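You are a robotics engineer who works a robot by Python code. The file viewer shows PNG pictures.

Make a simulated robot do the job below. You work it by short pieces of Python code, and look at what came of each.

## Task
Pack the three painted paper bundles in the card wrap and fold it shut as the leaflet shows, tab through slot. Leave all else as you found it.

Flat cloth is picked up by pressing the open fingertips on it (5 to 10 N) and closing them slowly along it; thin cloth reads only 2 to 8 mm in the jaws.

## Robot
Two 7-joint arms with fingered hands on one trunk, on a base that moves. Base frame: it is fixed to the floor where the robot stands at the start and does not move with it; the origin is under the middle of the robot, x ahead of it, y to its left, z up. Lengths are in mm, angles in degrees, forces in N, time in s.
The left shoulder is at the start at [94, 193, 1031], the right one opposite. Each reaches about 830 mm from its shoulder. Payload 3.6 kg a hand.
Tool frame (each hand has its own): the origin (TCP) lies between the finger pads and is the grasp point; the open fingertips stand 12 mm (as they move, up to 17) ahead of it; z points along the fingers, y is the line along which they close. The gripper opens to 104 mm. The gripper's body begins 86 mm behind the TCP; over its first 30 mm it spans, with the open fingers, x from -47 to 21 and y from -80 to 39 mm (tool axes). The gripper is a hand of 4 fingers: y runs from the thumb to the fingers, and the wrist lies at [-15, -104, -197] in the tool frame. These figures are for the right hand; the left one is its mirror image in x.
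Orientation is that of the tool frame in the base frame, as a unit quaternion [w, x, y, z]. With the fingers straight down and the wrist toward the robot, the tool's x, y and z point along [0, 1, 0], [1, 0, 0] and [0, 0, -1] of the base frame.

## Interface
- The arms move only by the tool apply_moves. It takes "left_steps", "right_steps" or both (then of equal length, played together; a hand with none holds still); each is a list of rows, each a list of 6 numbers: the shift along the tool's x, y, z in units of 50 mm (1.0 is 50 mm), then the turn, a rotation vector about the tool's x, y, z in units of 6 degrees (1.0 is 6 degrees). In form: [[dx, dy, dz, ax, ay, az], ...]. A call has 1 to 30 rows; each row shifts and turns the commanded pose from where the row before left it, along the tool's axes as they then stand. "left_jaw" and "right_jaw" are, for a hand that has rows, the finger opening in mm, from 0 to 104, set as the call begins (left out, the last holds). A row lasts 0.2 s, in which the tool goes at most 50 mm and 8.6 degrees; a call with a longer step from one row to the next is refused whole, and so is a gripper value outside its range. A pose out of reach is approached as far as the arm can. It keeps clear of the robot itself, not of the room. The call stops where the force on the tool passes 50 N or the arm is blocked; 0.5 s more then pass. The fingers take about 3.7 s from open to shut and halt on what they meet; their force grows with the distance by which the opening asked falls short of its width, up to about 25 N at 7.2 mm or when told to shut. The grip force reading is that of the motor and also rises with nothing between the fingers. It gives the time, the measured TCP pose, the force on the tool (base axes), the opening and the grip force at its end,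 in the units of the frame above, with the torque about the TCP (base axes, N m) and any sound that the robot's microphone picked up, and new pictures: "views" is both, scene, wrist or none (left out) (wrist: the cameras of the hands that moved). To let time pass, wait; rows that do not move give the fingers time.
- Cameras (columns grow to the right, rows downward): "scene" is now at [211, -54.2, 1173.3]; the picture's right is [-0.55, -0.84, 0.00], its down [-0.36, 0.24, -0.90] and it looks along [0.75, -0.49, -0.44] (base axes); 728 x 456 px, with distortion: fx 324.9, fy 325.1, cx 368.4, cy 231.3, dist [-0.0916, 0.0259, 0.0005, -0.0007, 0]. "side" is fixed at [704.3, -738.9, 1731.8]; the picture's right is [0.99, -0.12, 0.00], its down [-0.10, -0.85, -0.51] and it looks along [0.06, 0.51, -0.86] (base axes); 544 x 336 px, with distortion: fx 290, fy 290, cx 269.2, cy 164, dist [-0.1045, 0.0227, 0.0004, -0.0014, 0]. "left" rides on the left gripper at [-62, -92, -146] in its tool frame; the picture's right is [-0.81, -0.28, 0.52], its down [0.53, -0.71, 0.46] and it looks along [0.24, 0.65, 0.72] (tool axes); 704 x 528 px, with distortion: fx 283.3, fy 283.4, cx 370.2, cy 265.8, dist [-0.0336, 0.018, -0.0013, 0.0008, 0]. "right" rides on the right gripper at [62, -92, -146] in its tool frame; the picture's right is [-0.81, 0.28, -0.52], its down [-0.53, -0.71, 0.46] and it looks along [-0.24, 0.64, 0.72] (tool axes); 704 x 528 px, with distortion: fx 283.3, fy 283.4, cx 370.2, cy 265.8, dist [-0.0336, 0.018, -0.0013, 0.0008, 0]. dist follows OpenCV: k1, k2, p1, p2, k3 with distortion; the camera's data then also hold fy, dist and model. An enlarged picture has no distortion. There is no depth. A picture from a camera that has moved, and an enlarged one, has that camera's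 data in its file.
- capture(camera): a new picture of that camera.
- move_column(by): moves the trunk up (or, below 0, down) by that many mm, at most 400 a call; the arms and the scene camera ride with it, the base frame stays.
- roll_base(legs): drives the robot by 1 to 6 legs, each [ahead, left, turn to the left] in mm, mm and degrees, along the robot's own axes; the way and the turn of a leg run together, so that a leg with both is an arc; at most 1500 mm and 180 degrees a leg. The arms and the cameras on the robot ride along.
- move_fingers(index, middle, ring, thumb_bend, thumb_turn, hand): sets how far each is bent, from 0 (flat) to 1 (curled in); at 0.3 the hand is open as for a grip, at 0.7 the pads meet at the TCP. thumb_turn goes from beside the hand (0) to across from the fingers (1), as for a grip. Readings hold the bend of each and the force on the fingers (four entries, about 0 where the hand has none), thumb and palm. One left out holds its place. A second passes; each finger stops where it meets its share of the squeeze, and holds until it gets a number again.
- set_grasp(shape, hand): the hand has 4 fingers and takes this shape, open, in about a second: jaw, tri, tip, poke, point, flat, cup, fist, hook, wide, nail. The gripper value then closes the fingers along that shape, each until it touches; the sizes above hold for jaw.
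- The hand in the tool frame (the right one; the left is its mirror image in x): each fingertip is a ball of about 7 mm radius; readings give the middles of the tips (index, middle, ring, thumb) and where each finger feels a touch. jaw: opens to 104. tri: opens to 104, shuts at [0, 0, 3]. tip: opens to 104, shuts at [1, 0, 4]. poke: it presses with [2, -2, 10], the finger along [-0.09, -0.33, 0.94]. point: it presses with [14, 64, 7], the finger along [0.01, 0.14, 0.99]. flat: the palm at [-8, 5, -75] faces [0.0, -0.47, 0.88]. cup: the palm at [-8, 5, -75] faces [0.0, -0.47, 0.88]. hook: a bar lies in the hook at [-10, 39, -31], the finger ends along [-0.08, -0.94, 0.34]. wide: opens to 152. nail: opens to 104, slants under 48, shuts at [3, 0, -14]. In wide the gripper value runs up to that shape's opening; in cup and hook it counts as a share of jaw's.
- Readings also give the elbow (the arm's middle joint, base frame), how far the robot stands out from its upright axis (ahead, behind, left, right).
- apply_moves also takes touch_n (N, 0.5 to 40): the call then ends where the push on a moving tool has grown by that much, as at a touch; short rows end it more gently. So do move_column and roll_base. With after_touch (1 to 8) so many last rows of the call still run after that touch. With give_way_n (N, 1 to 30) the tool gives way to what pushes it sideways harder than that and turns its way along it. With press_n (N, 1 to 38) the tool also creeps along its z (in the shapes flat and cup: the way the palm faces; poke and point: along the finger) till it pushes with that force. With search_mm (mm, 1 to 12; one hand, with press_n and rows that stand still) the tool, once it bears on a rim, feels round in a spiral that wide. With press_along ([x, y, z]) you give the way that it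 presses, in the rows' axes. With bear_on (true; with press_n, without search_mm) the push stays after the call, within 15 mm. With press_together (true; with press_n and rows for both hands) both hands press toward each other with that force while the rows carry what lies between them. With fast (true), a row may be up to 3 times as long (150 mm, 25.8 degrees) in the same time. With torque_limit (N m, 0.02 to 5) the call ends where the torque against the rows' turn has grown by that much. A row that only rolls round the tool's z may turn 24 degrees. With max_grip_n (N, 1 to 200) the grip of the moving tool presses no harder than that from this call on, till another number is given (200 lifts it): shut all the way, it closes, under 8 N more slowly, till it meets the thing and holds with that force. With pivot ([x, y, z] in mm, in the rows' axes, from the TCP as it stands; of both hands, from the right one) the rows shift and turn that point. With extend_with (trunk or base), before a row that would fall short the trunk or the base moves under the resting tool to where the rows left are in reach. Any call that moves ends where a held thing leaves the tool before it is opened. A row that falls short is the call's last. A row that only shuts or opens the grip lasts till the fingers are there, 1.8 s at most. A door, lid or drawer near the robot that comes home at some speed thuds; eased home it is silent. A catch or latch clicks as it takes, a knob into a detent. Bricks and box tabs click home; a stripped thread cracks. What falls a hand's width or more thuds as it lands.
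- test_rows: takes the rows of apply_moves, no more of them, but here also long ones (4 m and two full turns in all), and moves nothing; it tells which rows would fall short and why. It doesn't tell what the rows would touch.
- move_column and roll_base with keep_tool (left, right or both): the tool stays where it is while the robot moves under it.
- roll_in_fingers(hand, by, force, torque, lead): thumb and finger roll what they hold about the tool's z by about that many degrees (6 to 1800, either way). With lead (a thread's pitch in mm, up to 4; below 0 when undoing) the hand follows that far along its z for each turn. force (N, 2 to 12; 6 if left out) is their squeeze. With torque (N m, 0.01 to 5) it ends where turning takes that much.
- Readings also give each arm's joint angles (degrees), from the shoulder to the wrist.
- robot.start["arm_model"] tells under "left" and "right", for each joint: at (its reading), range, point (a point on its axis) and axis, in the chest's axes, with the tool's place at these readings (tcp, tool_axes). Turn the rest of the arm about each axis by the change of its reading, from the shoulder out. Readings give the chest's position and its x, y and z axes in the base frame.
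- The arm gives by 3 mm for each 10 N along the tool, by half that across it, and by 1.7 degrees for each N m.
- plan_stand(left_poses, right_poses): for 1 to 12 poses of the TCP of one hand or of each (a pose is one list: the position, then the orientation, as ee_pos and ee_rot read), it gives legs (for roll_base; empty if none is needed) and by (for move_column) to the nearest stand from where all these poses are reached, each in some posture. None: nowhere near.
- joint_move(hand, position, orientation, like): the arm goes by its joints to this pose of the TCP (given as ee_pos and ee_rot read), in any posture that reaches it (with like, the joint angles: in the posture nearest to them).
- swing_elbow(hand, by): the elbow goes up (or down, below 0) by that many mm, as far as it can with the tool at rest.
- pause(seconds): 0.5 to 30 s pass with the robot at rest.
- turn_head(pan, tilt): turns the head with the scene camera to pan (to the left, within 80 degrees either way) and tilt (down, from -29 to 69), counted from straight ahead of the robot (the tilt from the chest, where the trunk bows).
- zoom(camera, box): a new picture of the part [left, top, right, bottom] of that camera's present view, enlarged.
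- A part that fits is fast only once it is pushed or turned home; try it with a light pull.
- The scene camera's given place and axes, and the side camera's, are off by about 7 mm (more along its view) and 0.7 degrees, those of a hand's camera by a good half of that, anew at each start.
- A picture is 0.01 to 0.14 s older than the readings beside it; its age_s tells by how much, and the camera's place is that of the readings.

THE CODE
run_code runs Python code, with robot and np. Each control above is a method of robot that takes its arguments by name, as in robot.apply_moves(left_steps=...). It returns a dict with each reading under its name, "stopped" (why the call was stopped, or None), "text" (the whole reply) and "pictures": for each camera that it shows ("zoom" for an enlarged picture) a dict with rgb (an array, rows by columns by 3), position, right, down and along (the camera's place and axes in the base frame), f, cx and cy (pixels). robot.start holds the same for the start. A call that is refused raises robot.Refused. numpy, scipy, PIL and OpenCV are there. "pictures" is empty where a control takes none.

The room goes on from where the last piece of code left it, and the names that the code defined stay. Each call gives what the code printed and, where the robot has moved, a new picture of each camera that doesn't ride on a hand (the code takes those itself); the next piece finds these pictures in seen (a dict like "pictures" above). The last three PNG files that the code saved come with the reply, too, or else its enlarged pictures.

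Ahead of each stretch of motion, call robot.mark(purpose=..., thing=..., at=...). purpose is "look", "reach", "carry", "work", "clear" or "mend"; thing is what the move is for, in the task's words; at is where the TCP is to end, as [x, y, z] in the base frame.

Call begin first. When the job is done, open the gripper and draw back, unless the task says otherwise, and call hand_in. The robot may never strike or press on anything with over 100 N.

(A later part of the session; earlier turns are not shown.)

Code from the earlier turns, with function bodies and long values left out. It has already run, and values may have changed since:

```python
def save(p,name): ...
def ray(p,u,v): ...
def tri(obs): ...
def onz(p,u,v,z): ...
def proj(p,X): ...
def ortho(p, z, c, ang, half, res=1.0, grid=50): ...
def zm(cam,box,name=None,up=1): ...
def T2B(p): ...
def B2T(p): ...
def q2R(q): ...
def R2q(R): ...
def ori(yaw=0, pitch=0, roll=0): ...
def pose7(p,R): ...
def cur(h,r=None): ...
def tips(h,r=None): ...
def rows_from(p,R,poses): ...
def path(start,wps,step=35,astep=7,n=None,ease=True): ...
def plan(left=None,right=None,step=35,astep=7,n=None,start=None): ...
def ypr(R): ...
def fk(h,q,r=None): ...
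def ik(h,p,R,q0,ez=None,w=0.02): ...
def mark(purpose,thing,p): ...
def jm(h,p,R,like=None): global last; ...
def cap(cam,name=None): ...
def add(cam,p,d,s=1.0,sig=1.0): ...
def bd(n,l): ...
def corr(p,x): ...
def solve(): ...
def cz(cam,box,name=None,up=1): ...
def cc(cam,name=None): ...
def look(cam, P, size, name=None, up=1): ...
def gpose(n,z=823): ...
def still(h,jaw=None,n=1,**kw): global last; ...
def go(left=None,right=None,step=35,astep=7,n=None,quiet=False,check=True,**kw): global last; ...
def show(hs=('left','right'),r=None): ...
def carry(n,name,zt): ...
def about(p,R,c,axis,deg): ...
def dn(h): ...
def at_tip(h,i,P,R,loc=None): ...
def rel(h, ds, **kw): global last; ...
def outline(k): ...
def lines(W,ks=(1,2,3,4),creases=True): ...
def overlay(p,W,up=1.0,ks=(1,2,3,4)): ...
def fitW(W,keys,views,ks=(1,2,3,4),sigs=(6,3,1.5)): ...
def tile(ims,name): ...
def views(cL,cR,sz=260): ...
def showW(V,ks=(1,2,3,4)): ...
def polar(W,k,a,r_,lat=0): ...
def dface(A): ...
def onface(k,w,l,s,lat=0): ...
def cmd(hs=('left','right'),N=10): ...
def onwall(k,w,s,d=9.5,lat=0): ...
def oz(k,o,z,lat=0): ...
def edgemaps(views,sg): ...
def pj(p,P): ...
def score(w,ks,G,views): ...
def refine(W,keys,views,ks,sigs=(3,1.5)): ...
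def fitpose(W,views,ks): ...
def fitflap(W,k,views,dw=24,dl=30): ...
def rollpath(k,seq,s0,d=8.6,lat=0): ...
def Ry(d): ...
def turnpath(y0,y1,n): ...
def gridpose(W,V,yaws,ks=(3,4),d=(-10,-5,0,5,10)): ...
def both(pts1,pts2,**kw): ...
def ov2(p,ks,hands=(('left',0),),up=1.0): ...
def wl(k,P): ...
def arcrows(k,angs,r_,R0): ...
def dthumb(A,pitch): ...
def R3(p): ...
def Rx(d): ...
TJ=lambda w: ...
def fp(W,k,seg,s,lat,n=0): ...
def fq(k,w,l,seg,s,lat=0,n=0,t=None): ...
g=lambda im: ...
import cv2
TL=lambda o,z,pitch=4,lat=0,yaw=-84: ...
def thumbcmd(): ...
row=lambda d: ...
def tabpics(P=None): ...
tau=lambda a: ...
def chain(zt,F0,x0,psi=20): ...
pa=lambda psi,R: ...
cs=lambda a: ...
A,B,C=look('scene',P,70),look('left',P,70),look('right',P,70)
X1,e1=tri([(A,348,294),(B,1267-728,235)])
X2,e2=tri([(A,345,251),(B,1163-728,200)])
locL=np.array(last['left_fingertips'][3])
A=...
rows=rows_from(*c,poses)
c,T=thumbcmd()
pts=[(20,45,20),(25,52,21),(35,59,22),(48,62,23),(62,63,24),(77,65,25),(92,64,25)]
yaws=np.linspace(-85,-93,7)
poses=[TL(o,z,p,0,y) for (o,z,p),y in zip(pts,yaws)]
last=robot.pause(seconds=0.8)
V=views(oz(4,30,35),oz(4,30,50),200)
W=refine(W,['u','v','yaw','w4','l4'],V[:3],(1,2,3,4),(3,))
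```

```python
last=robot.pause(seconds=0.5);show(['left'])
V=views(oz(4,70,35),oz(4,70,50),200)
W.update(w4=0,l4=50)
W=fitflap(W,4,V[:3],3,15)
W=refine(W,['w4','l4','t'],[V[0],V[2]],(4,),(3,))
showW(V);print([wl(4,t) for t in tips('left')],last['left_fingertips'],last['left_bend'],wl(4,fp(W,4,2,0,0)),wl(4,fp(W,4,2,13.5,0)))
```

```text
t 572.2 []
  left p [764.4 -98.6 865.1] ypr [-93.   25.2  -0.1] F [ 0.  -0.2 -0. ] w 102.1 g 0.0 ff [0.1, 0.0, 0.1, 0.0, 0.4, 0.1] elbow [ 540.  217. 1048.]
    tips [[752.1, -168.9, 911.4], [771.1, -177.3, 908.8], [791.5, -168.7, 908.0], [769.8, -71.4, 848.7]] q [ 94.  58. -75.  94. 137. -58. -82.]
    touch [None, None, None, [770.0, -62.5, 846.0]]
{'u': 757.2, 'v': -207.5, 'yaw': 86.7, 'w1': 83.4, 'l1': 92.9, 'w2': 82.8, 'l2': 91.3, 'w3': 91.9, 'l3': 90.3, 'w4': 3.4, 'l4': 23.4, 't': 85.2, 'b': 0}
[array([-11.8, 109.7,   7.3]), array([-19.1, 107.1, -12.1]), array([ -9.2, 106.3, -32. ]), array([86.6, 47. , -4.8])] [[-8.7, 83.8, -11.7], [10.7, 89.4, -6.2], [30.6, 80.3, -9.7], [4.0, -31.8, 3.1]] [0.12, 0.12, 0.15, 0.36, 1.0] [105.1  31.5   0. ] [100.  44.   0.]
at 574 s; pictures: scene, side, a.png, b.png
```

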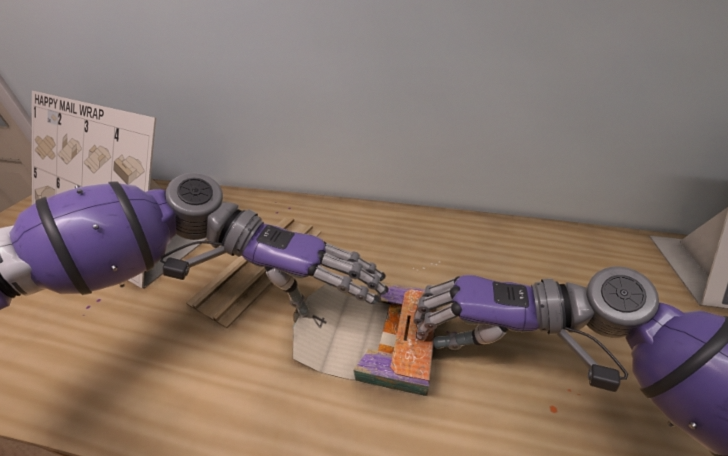

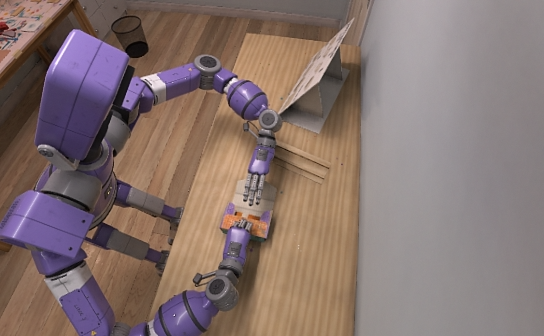

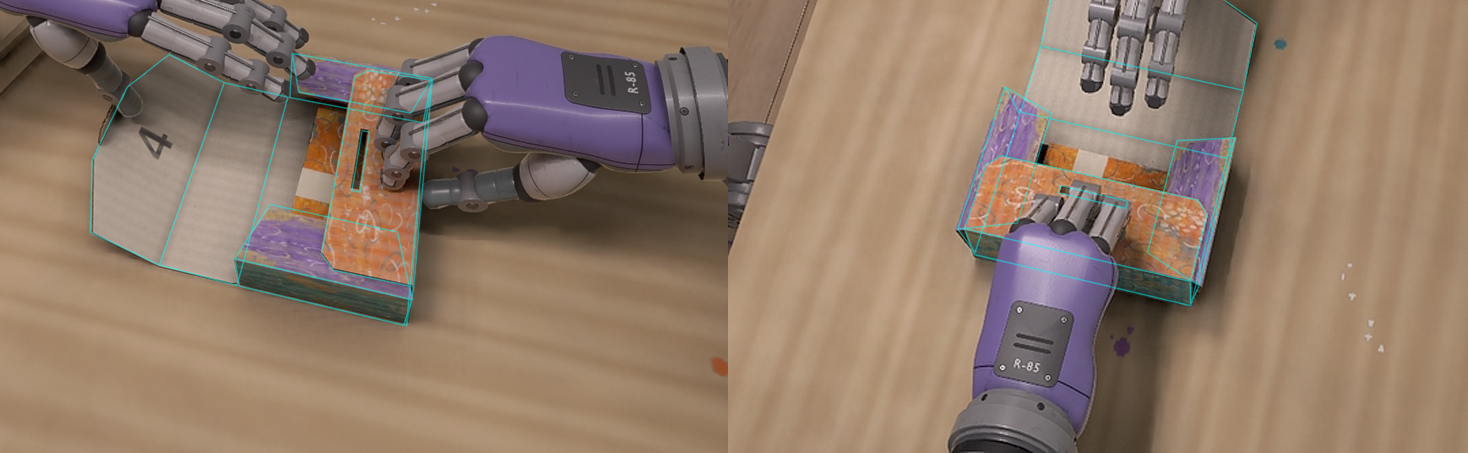

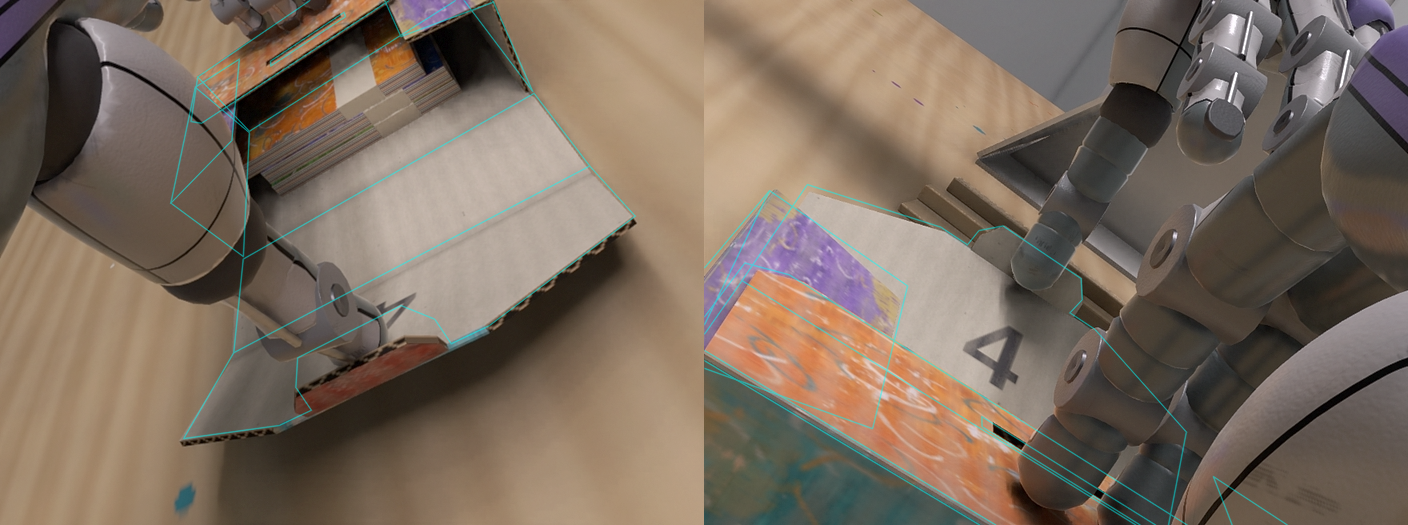

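```python
last=robot.pause(seconds=0.5);show(['left'])
print([wl(4,t) for t in tips('left')],last['left_fingertips'],last['left_bend'])
V=views(oz(4,90,30),oz(4,90,40),160)
showW(V)
```

```text
t 574.3 []
  left p [764.4 -98.8 865. ] ypr [-93.   25.2  -0.1] F [ 0.1 -1.2 -0.2] w 116.8 g 0.0 ff [0.0, 0.0, 0.0, 0.1, 0.5, 0.0] elbow [ 540.  217. 1048.]
    tips [[752.3, -168.5, 910.0], [771.1, -177.5, 908.7], [790.3, -171.2, 909.9], [766.8, -57.9, 840.2]] q [ 94.  58. -75.  94. 137. -58. -82.]
    touch [None, None, None, [763.1, -48.5, 838.1]]
[array([-11.4, 108.3,   7.1]), array([-19.3, 107. , -12.1]), array([-11.8, 108.2, -31. ]), array([99.9, 38.5, -1. ])] [[-8.5, 82.7, -10.8], [10.7, 89.4, -6.2], [29.6, 83.3, -10.5], [0.3, -47.7, 5.0]] [0.12, 0.12, 0.12, 0.33, 0.99]
{'u': 757.2, 'v': -207.5, 'yaw': 86.7, 'w1': 83.4, 'l1': 92.9, 'w2': 82.8, 'l2': 91.3, 'w3': 91.9, 'l3': 90.3, 'w4': 3.4, 'l4': 23.4, 't': 85.2, 'b': 0}
at 575 s; pictures: scene, side, a.png, b.png
```

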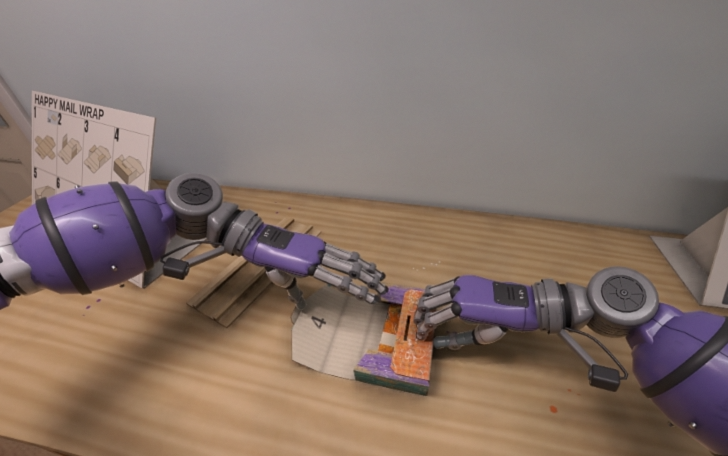

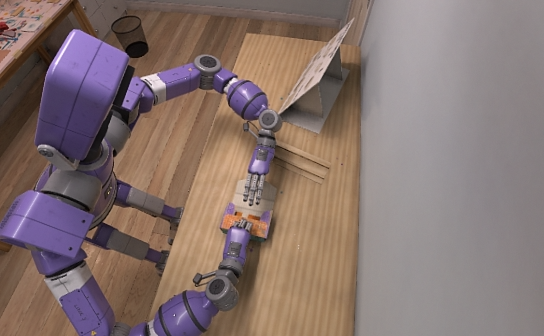

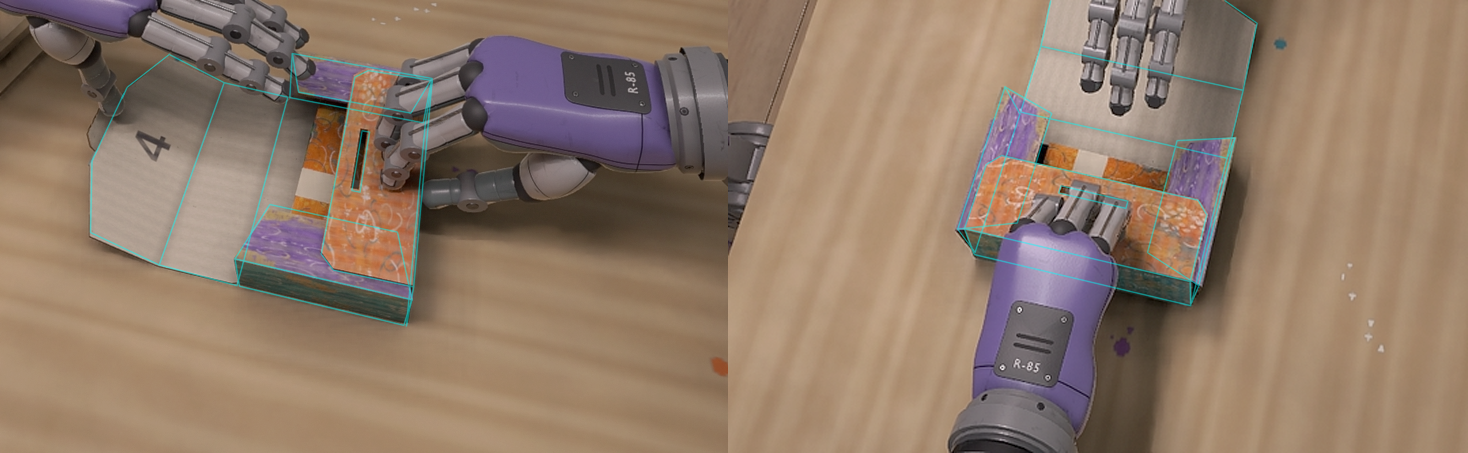

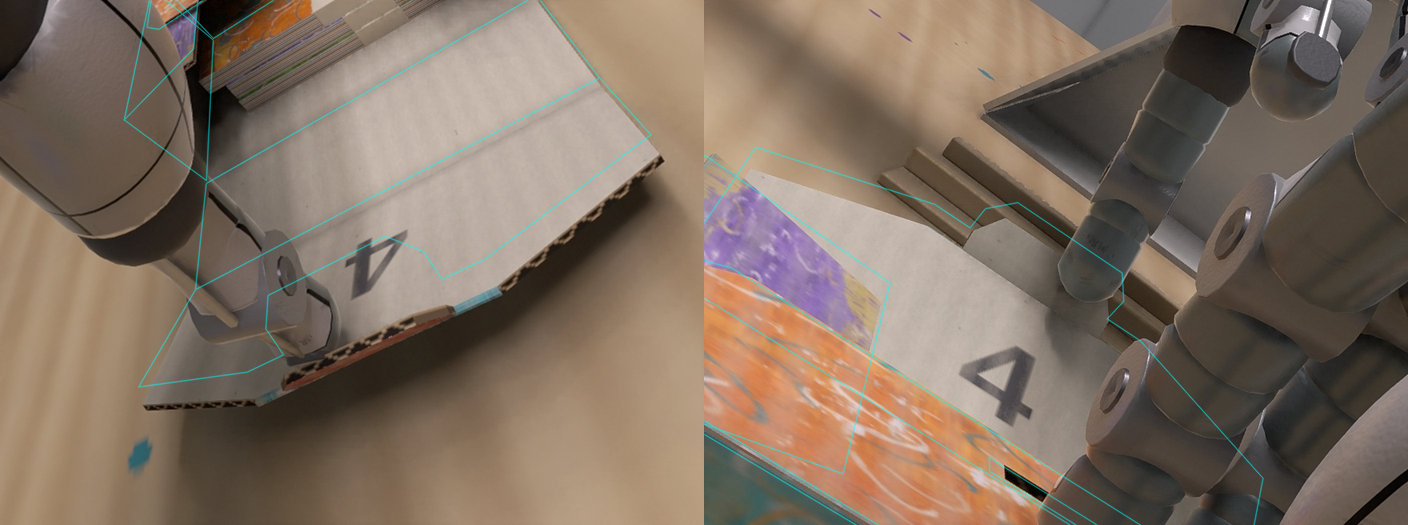

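```python
locL=np.array(last['left_fingertips'][3])
TL=lambda o,z,pitch=25,lat=0,yaw=-93: at_tip('left',3,oz(4,o,z,lat),ori(yaw,pitch),locL)
c,T=thumbcmd()
poses=[TL(*p) for p in ((95,47),(89,58),(85,71),(86,83),(94,88))]
mark('mend','flap 4 of the card wrap',poses[-1][0])
last=robot.apply_moves(left_steps=rows_from(*c,poses));show()
V=views(oz(4,70,35),oz(4,70,50),180)
def fit4(W,V,ws,ls,ts):
    VV=[V[0],V[2]];G=edgemaps(VV,3.5)
    b=max((score({**W,'w4':w,'l4':l},(4,),G,VV),w,l) for w in ws for l in ls)
    W=refine({**W,'w4':b[1],'l4':b[2]},['w4','l4'],VV,(4,),(3,))
    b=max((score({**W,'t':t},(4,),G,VV),t) for t in ts)
    return refine({**W,'t':b[1]},['t'],VV,(4,),(3,))
W=fit4(W,V,(0,3),range(25,85,3),range(45,100,5))
showW(V);print([wl(4,t) for t in tips('left')],last['left_fingertips'],last['left_bend'],wl(4,fp(W,4,2,0,0)),wl(4,fp(W,4,2,13.5,0)))
```

```text
t 576.5 []
  left p [ 760.6 -105.5  914.9] ypr [-93.   25.2  -0.1] F [-0.3  0.3 -0.5] w 127.6 g 0.1 ff [0.0, 0.0, 0.0, 0.1, 0.0, 0.1] elbow [ 540.  223. 1067.]
    tips [[748.5, -175.2, 959.9], [767.3, -184.2, 958.6], [786.6, -177.8, 959.8], [774.2, -52.9, 890.1]] q [ 99.  60. -74.  98. 137. -59. -75.]
  right p [ 749.6 -251.5  849.9] ypr [87.9 34.4 -0.4] F [ 0.4 -2.  10. ] w 11.4 g 5.6 ff [0.1, 10.0, 0.1, 0.1, 0.9, 0.1] elbow [ 523. -626.  952.]
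    tips [[743.5, -238.4, 853.5], [761.8, -236.4, 854.4], [777.9, -239.3, 859.8], [743.7, -261.6, 844.2]] q [ 68.  46. -50. 101. 118. -50. -68.]
    touch [None, [760.4, -234.1, 845.8], None, [744.0, -254.5, 844.1]]
{'u': 757.2, 'v': -207.5, 'yaw': 86.7, 'w1': 83.4, 'l1': 92.9, 'w2': 82.8, 'l2': 91.3, 'w3': 91.9, 'l3': 90.3, 'w4': 4.5, 'l4': 45.3, 't': 71.0, 'b': 0}
[array([-18.2, 158.2,  10.5]), array([-26.1, 156.9,  -8.7]), array([-18.7, 158.1, -27.6]), array([105.3,  88.4,  -8. ])] [[-8.5, 82.7, -10.8], [10.7, 89.4, -6.2], [29.6, 83.3, -10.5], [10.8, -58.7, -0.3]] [0.12, 0.12, 0.12, 0.33, 1.0] [89.3 52.3  0. ] [82.4 63.9  0. ]
at 576 s; pictures: scene, side, a.png, b.png
```

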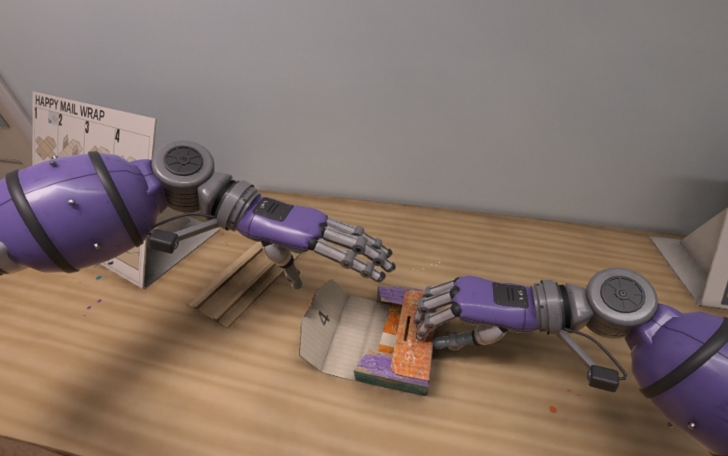

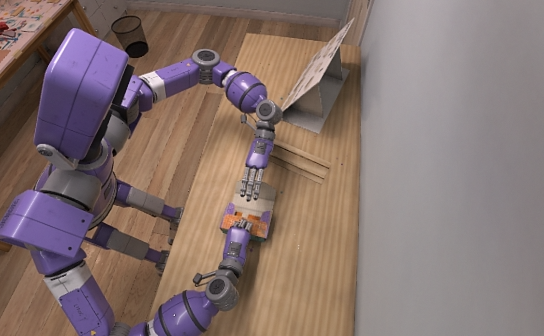

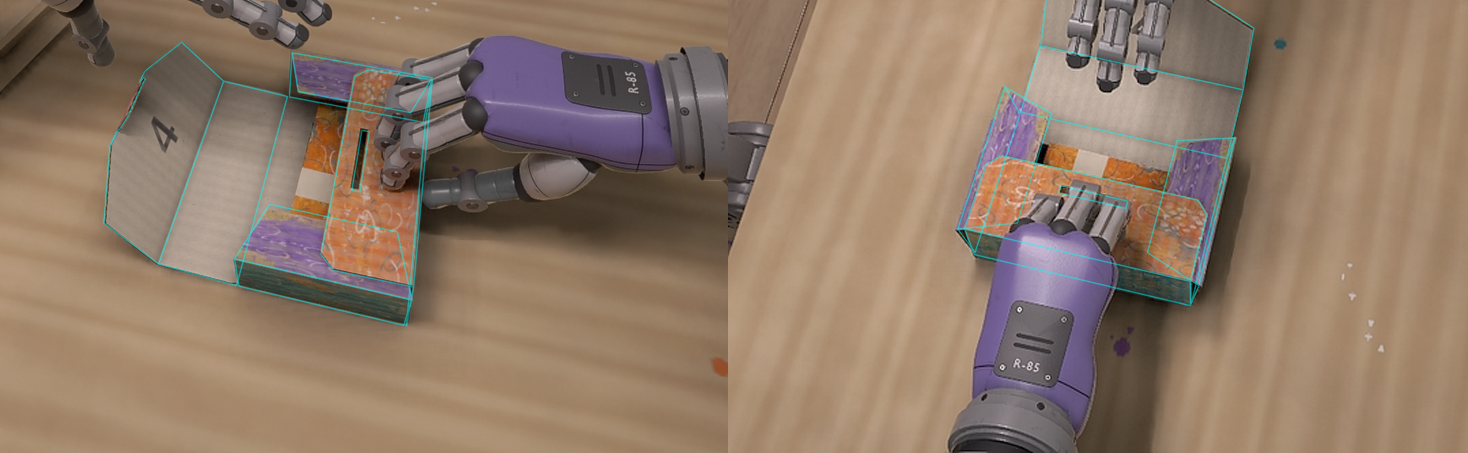

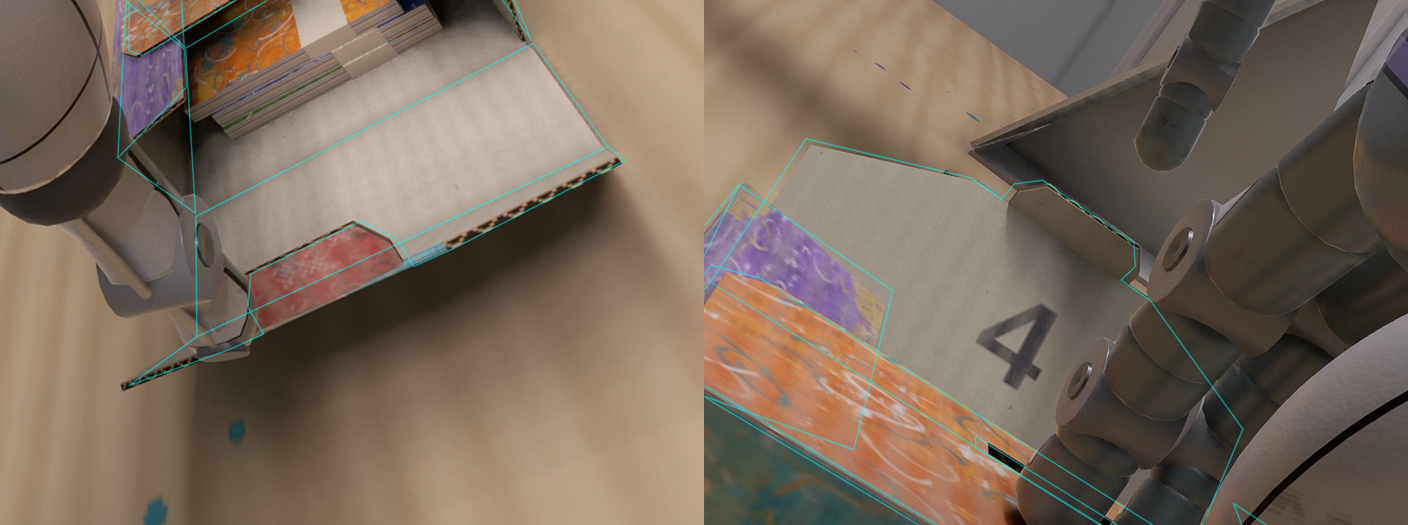

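```python
locL=np.array([-0.3,-30.3,-14.9])
TL=lambda o,z,pitch=4,lat=0,yaw=-85: at_tip('left',3,oz(4,o,z,lat),ori(yaw,pitch),locL)
mark('mend','tab of the card wrap',TL(100,84)[0])
last=robot.set_grasp(shape='nail',hand='left');show(['left']);print(last['left_fingertips'])
c,T=thumbcmd();print(T)
poses=[TL(T[0]+(101-T[0])*f,T[1]+(90-T[1])*f**2,25-21*f,0,-93+8*f) for f in np.linspace(0,1,12)[1:]]
last=robot.apply_moves(left_steps=rows_from(*c,poses),left_jaw=44);show()
print([wl(4,t) for t in tips('left')],last['left_fingertips'],last['left_bend'])
P=oz(4,88,64)
A,B,C=look('scene',P,70),look('left',P,90),look('right',P,70)
tile([overlay(A,W,1,(4,)),overlay(B,W,1,(4,))],'a.png');tile([A['rgb'],C['rgb']],'b.png')
```

```text
t 577.4 []
  left p [ 760.6 -105.8  914.9] ypr [-93.   25.2  -0.1] F [ 0.1 -1.  -0.1] w 91.1 g 0.1 ff [0.1, 0.0, 0.1, 0.0, 0.0, 0.1] elbow [ 540.  223. 1067.]
    tips [[757.6, -160.5, 937.9], [771.7, -83.6, 953.9], [787.6, -77.3, 959.7], [763.3, -52.9, 888.6]] q [ 99.  60. -74.  98. 137. -59. -75.]
[[-0.2, 59.4, 2.5], [9.8, -4.0, -45.0], [25.4, -7.9, -53.3], [-0.1, -59.1, 1.2]]
[ 85.6 114.2   3. ]
t 584.1 ['stopped in row 11 (right hand): the held thing left the tool; the commanded pose is now the measured one']
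  left p [768.5 -88.9 879.4] ypr [-85.    4.3  -0. ] F [0.4 0.2 0.2] w 43.6 g 0.1 ff [0.0, 0.0, 0.0, 0.0, 0.0, 0.0] elbow [ 552.  218. 1088.]
    tips [[769.9, -116.9, 894.9], [776.7, -81.0, 926.8], [792.4, -75.9, 933.7], [764.1, -58.2, 891.6]] q [107.  58. -83. 104. 112. -57. -49.]
  right p [ 750.4 -253.2  849.3] ypr [87.6 34.2 -0.2] F [ 1.7 -2.8  8.4] w 7.4 g 4.2 ff [0.1, 8.0, 0.0, 0.0, 0.0, 0.1] elbow [ 523. -626.  952.]
    tips [[744.4, -240.0, 852.9], [760.6, -238.7, 854.0], [778.7, -241.0, 859.1], [742.9, -260.5, 850.4]] q [ 68.  46. -50. 101. 118. -50. -68.]
    touch [None, [760.2, -234.4, 846.3], None, None]
[array([41.2, 93.2, -7.4]), array([ 77.5, 125.1, -12.2]), array([ 83.4, 132. , -27.6]), array([99.4, 89.9,  1.7])] [[-1.1, 29.0, -13.4], [8.8, -3.7, -47.8], [24.9, -6.8, -55.0], [-1.8, -30.0, -14.5]] [0.63, 0.93, 0.95, 0.4, 1.0]
at 584 s; pictures: scene, side, a.png, b.png
```

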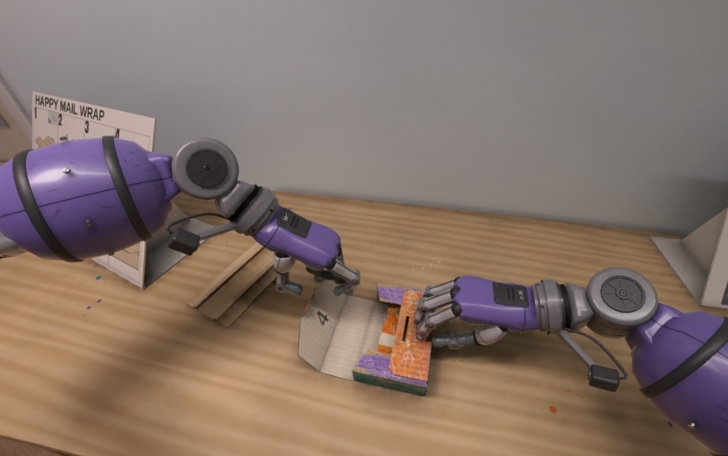

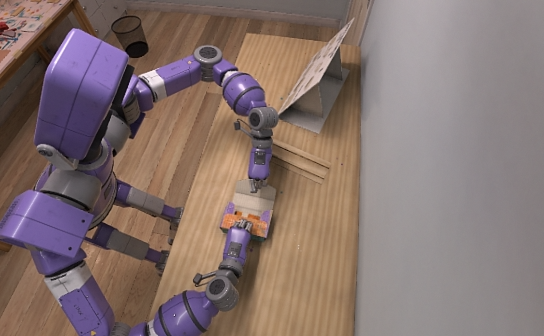

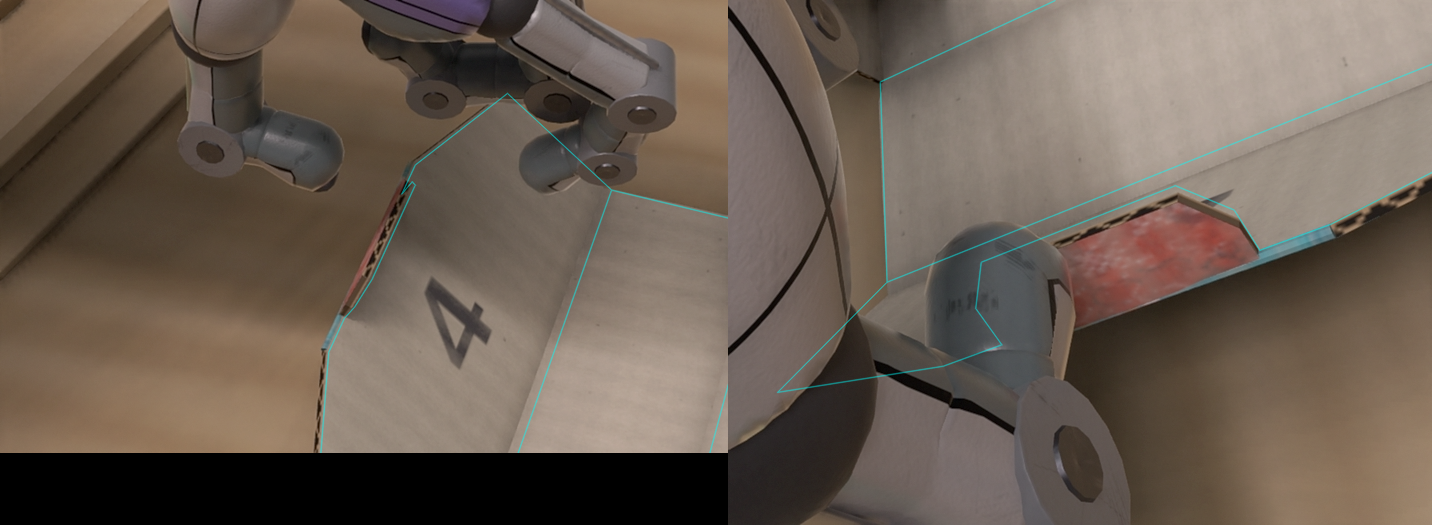

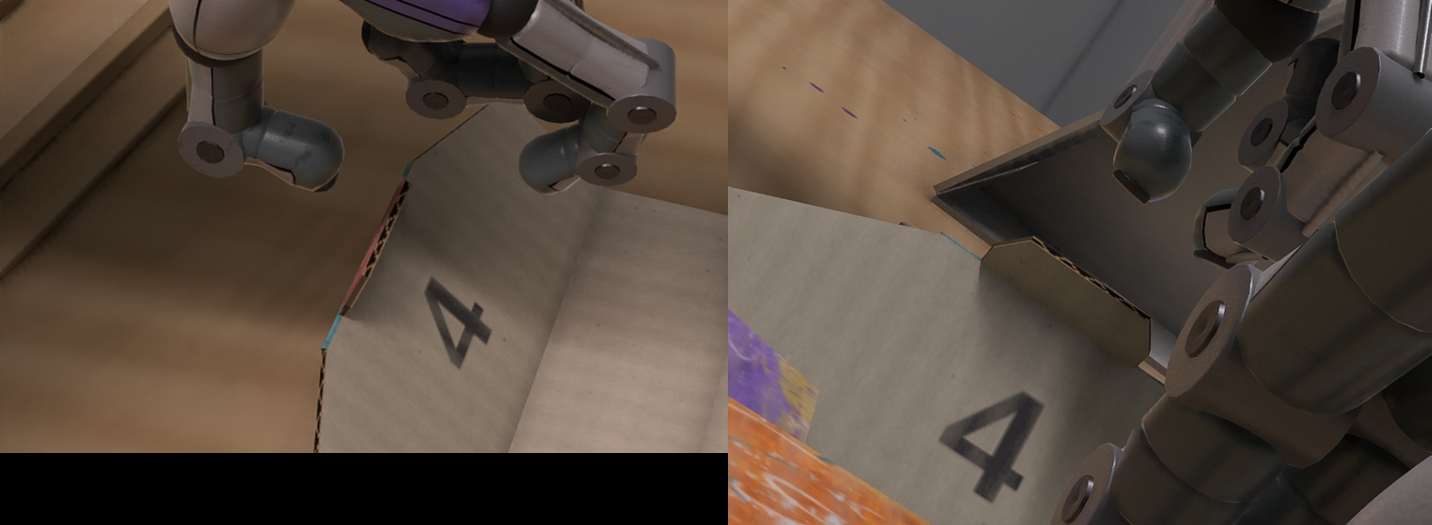

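```python
last=robot.pause(seconds=0.5);show()
V=views(oz(4,30,35),oz(3,0,40),220)
W=gridpose(W,V[:2],np.arange(84,91,1.5),ks=(1,2,4),d=(-4,0,4))
W=fitflap(W,3,V[:3],9,9)
showW(V);print([wl(3,t) for t in tips('right')],last['right_fingertips'],last['right_bend'])
```

```text
t 584.6 []
  left p [768.5 -88.9 879.5] ypr [-85.    4.3  -0. ] F [-0.6 -0.  -0.1] w 43.6 g 0.0 ff [0.0, 0.0, 0.0, 0.1, 0.0, 0.0] elbow [ 552.  218. 1088.]
    tips [[769.9, -116.9, 895.0], [776.7, -81.0, 926.9], [792.4, -75.9, 933.8], [764.1, -58.2, 891.7]] q [107.  58. -83. 104. 112. -57. -49.]
  right p [ 750.3 -253.2  849.2] ypr [87.6 34.2 -0.2] F [ 1.1 -3.1  7.8] w 7.4 g 4.2 ff [0.0, 7.9, 0.1, 0.0, 0.1, 0.0] elbow [ 523. -626.  952.]
    tips [[744.3, -240.0, 852.8], [760.6, -237.4, 853.8], [778.6, -241.0, 859.0], [742.8, -260.5, 850.3]] q [ 68.  46. -50. 101. 118. -50. -68.]
    touch [None, [760.4, -235.2, 845.8], None, None]
{'u': 755.8, 'v': -206.2, 'yaw': 86.3, 'w1': 83.4, 'l1': 92.9, 'w2': 82.8, 'l2': 91.3, 'w3': 93.4, 'l3': 88.6, 'w4': 4.5, 'l4': 45.3, 't': 71.0, 'b': 0}
[array([-15.5,  51.1,  -9.3]), array([-19.2,  52.1,   6.8]), array([-16.7,  57.3,  25. ]), array([ 5. , 48.6, -9.5])] [[6.6, 12.7, 4.3], [-9.6, 16.0, 5.3], [-27.8, 16.5, -0.5], [7.2, -5.7, -5.2]] [0.64, 0.63, 0.64, 0.59, 0.98]
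at 585 s; pictures: scene, side, a.png, b.png
```

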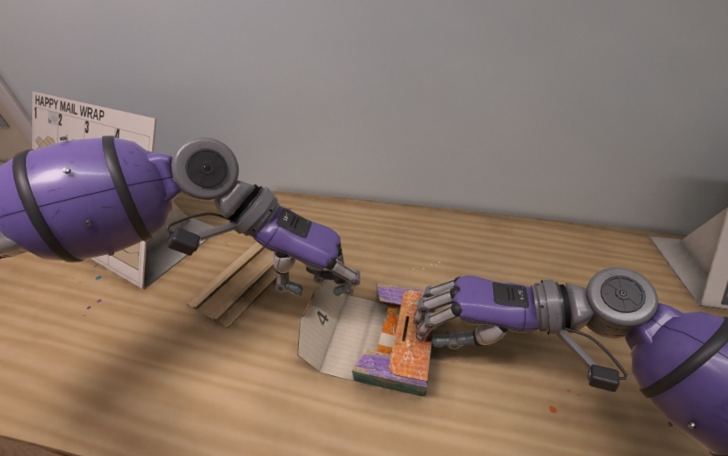

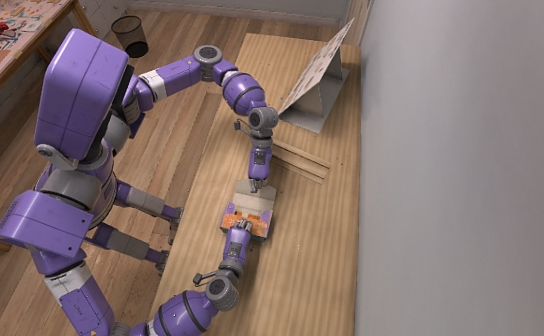

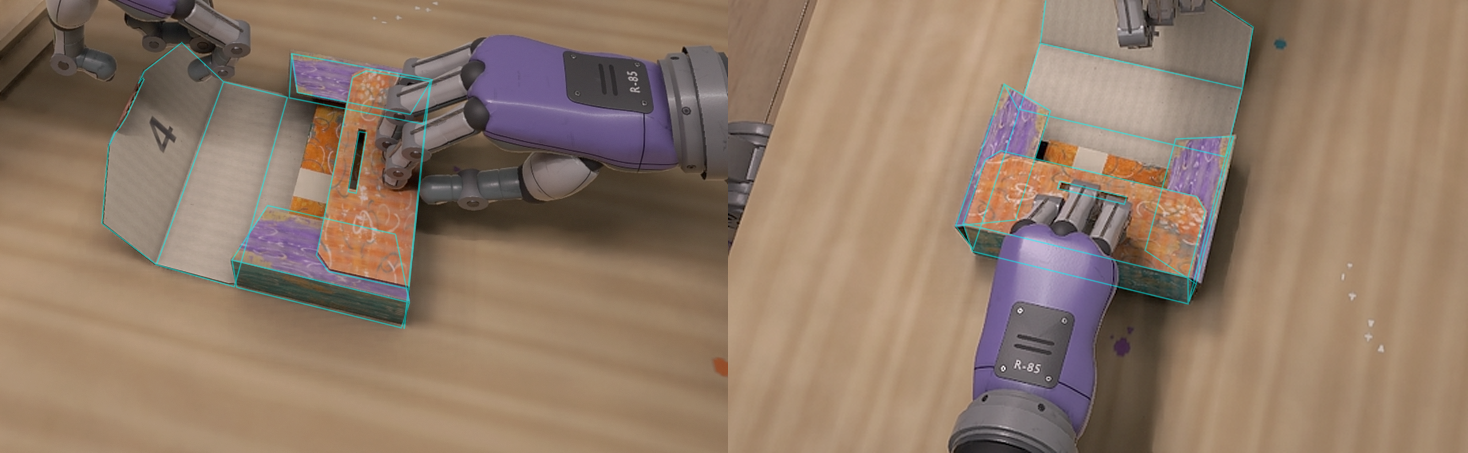

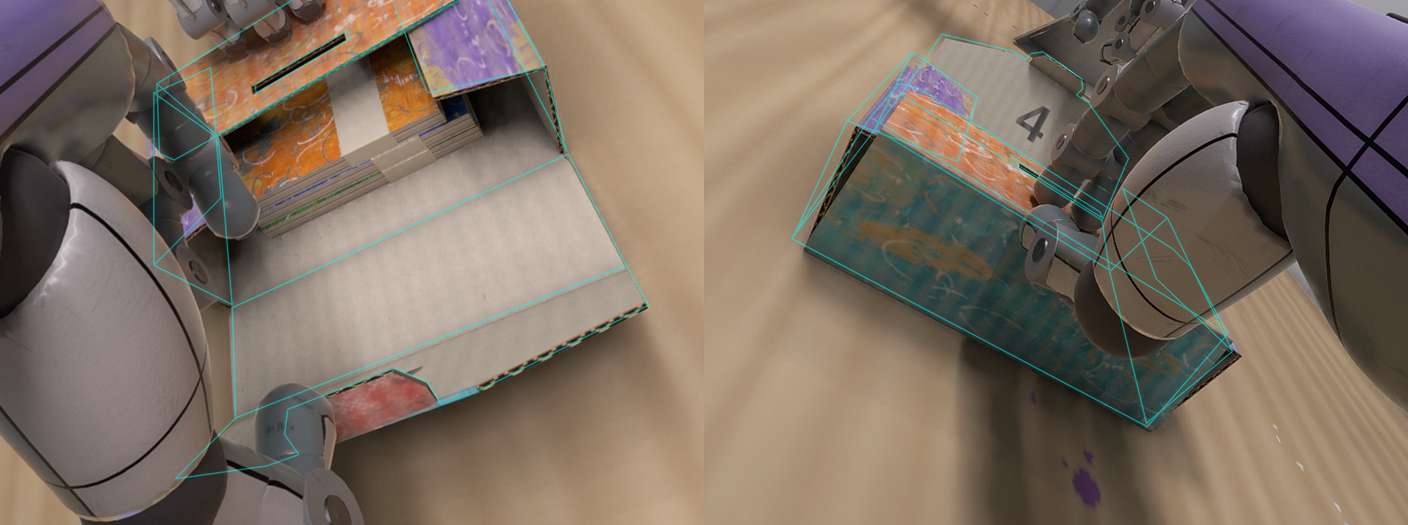

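```python
P=oz(4,88,64)
A,B,C=look('scene',P,70),look('left',P,90),look('right',P,70)
W=refine(W,['w4','l4'],[V[0],V[2]],(4,),(3,))
W=refine(W,['l4','t'],[A,B],(4,),(3,))
print(W,wl(4,fp(W,4,2,0,0)),wl(4,fp(W,4,2,13.5,0)))
def circ(p,P,r=7):
    im=overlay(p,W,1,(4,)).copy();uv=proj(p,T2B(P))[0];d=(T2B(P)-p['position'])@p['along']
    cv2.circle(im,tuple(int(round(x)) for x in uv),int(r*p['f']/d),(0,255,0),1);return im
Pt=tips('left')[3]
tile([circ(A,Pt),circ(B,Pt)],'a.png');tile([circ(C,Pt)],'b.png')
locL=np.array(last['left_fingertips'][3]);c,T=thumbcmd();print(T,wl(4,Pt))
```

```text
{'u': 755.8, 'v': -206.2, 'yaw': 86.3, 'w1': 83.4, 'l1': 92.9, 'w2': 82.8, 'l2': 91.3, 'w3': 93.4, 'l3': 88.6, 'w4': 5.9, 'l4': 44.3, 't': 61.5, 'b': 0} [88.9 53.8 -0. ] [83.9 66.3 -0. ]
[98.9 89.1  0.6] [98.2 90.   1.3]
at 585 s; pictures: scene, side, a.png, b.png
```

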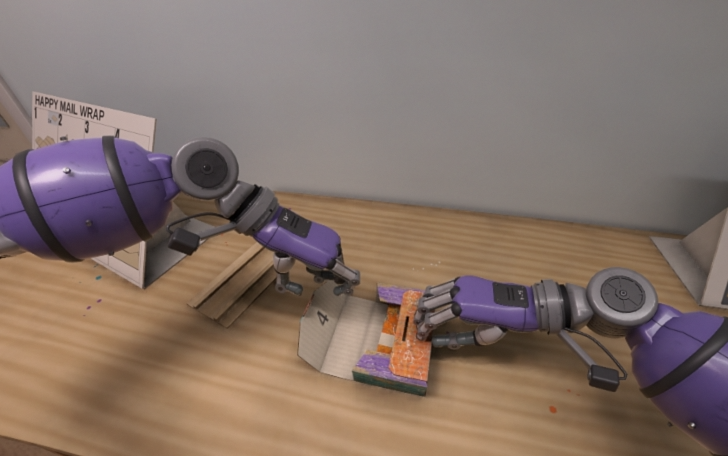

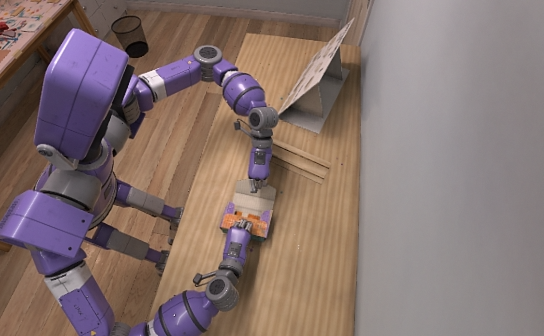

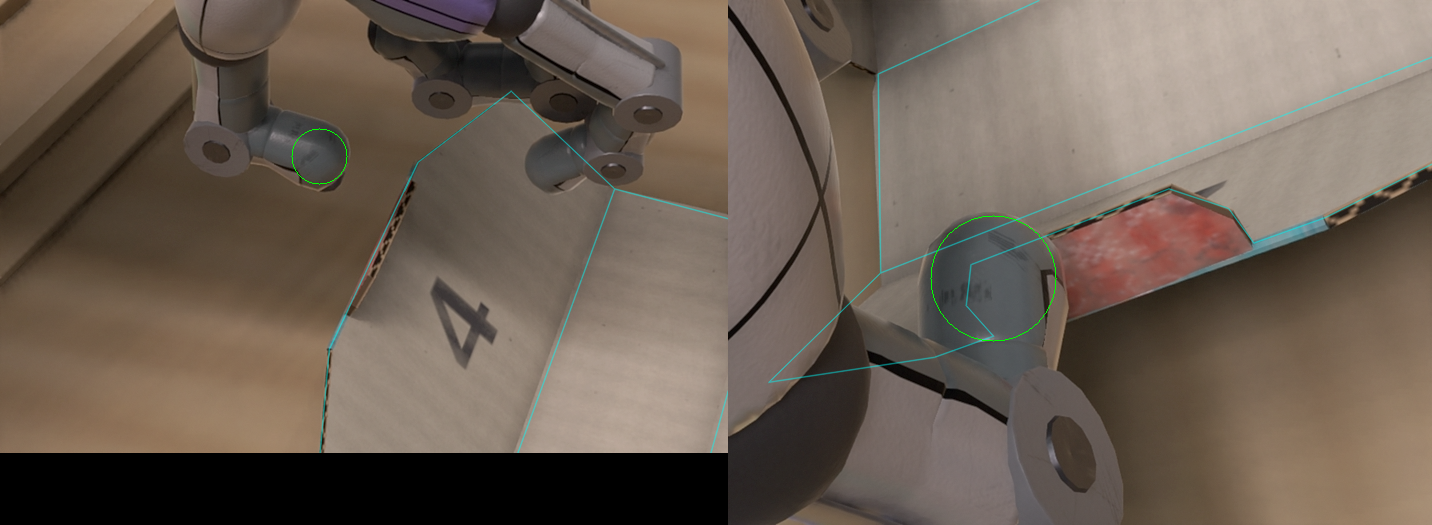

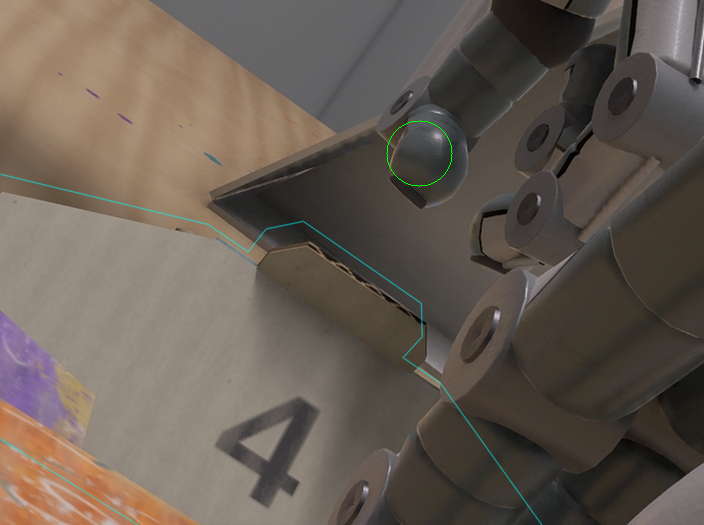

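```python
off=np.array([5.5,7.4])
pts=[(98,81),(96,73.5),(93,69.7),(90.5,68.2)]
for rz,A_,T_ in ((2,49,129),(0,46,139),(0,41,141),(0,35,138),(0,29,134),(0,23,129),(0,17,123),(0,11,118),(0,5,113),(0,0,109)):
    pts.append(np.array([48.5,rz])+63.5*cs(A_)+10.5*cs(T_)+off)
for T_ in (118,128,138,148,157,166,174):
    pts.append(np.array([112,0])+9.8*cs(T_)-1.0*cs(T_-90)+off)
print(np.round(pts,1).tolist())
poses=[TL(*p) for p in pts]
mark('mend','tab of the card wrap',poses[-1][0])
last=robot.apply_moves(left_steps=rows_from(*c,poses),touch_n=12);show()
P=oz(4,106,8);W.update(w4=0,l4=0,t=170)
V=[look('scene',P,90),look('side',P,200),look('left',P,90),look('right',P,90)]
tile([overlay(V[0],W,1,(4,)),overlay(V[2],W,1,(4,))],'a.png');tile([V[0]['rgb'],V[3]['rgb']],'b.png')
print('thumb',wl(4,tips('left')[3]))
```

```text
[[98.0, 81.0], [96.0, 73.5], [93.0, 69.7], [90.5, 68.2], [89.1, 65.5], [90.2, 60.0], [93.8, 55.7], [98.2, 50.8], [102.2, 45.7], [105.8, 40.4], [109.0, 34.8], [111.4, 28.8], [113.2, 22.6], [114.1, 17.3], [112.0, 15.6], [110.7, 14.5], [109.5, 13.2], [108.7, 11.7], [108.1, 10.3], [107.7, 8.8], [107.6, 7.4]]
t 589.9 []
  left p [769.3 -80.6 797.4] ypr [-85.    4.   -0.1] F [0.9 1.9 3.7] w 43.6 g 0.1 ff [0.0, 0.0, 0.1, 0.1, 3.8, 0.1] elbow [ 548.  211. 1053.]
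    tips [[770.6, -108.6, 812.8], [777.5, -72.8, 844.8], [793.2, -67.8, 851.8], [765.7, -50.4, 810.1]] q [ 98.  56. -84.  99. 110. -51. -58.]
    touch [None, None, None, [769.7, -56.0, 802.6]]
  right p [ 748.4 -252.8  849.1] ypr [87.6 34.2 -0.2] F [ 0.8 -2.7  8.1] w 7.5 g 4.2 ff [0.3, 8.1, 0.1, 0.1, 0.0, 0.0] elbow [ 522. -627.  952.]
    tips [[742.4, -239.6, 852.7], [759.1, -238.0, 854.2], [776.7, -240.7, 858.9], [740.9, -260.1, 850.2]] q [ 68.  46. -50. 101. 118. -50. -68.]
    touch [None, [759.8, -235.2, 846.9], None, None]
thumb [106.1   8.4   0.2]
at 590 s; pictures: scene, side, a.png, b.png
```

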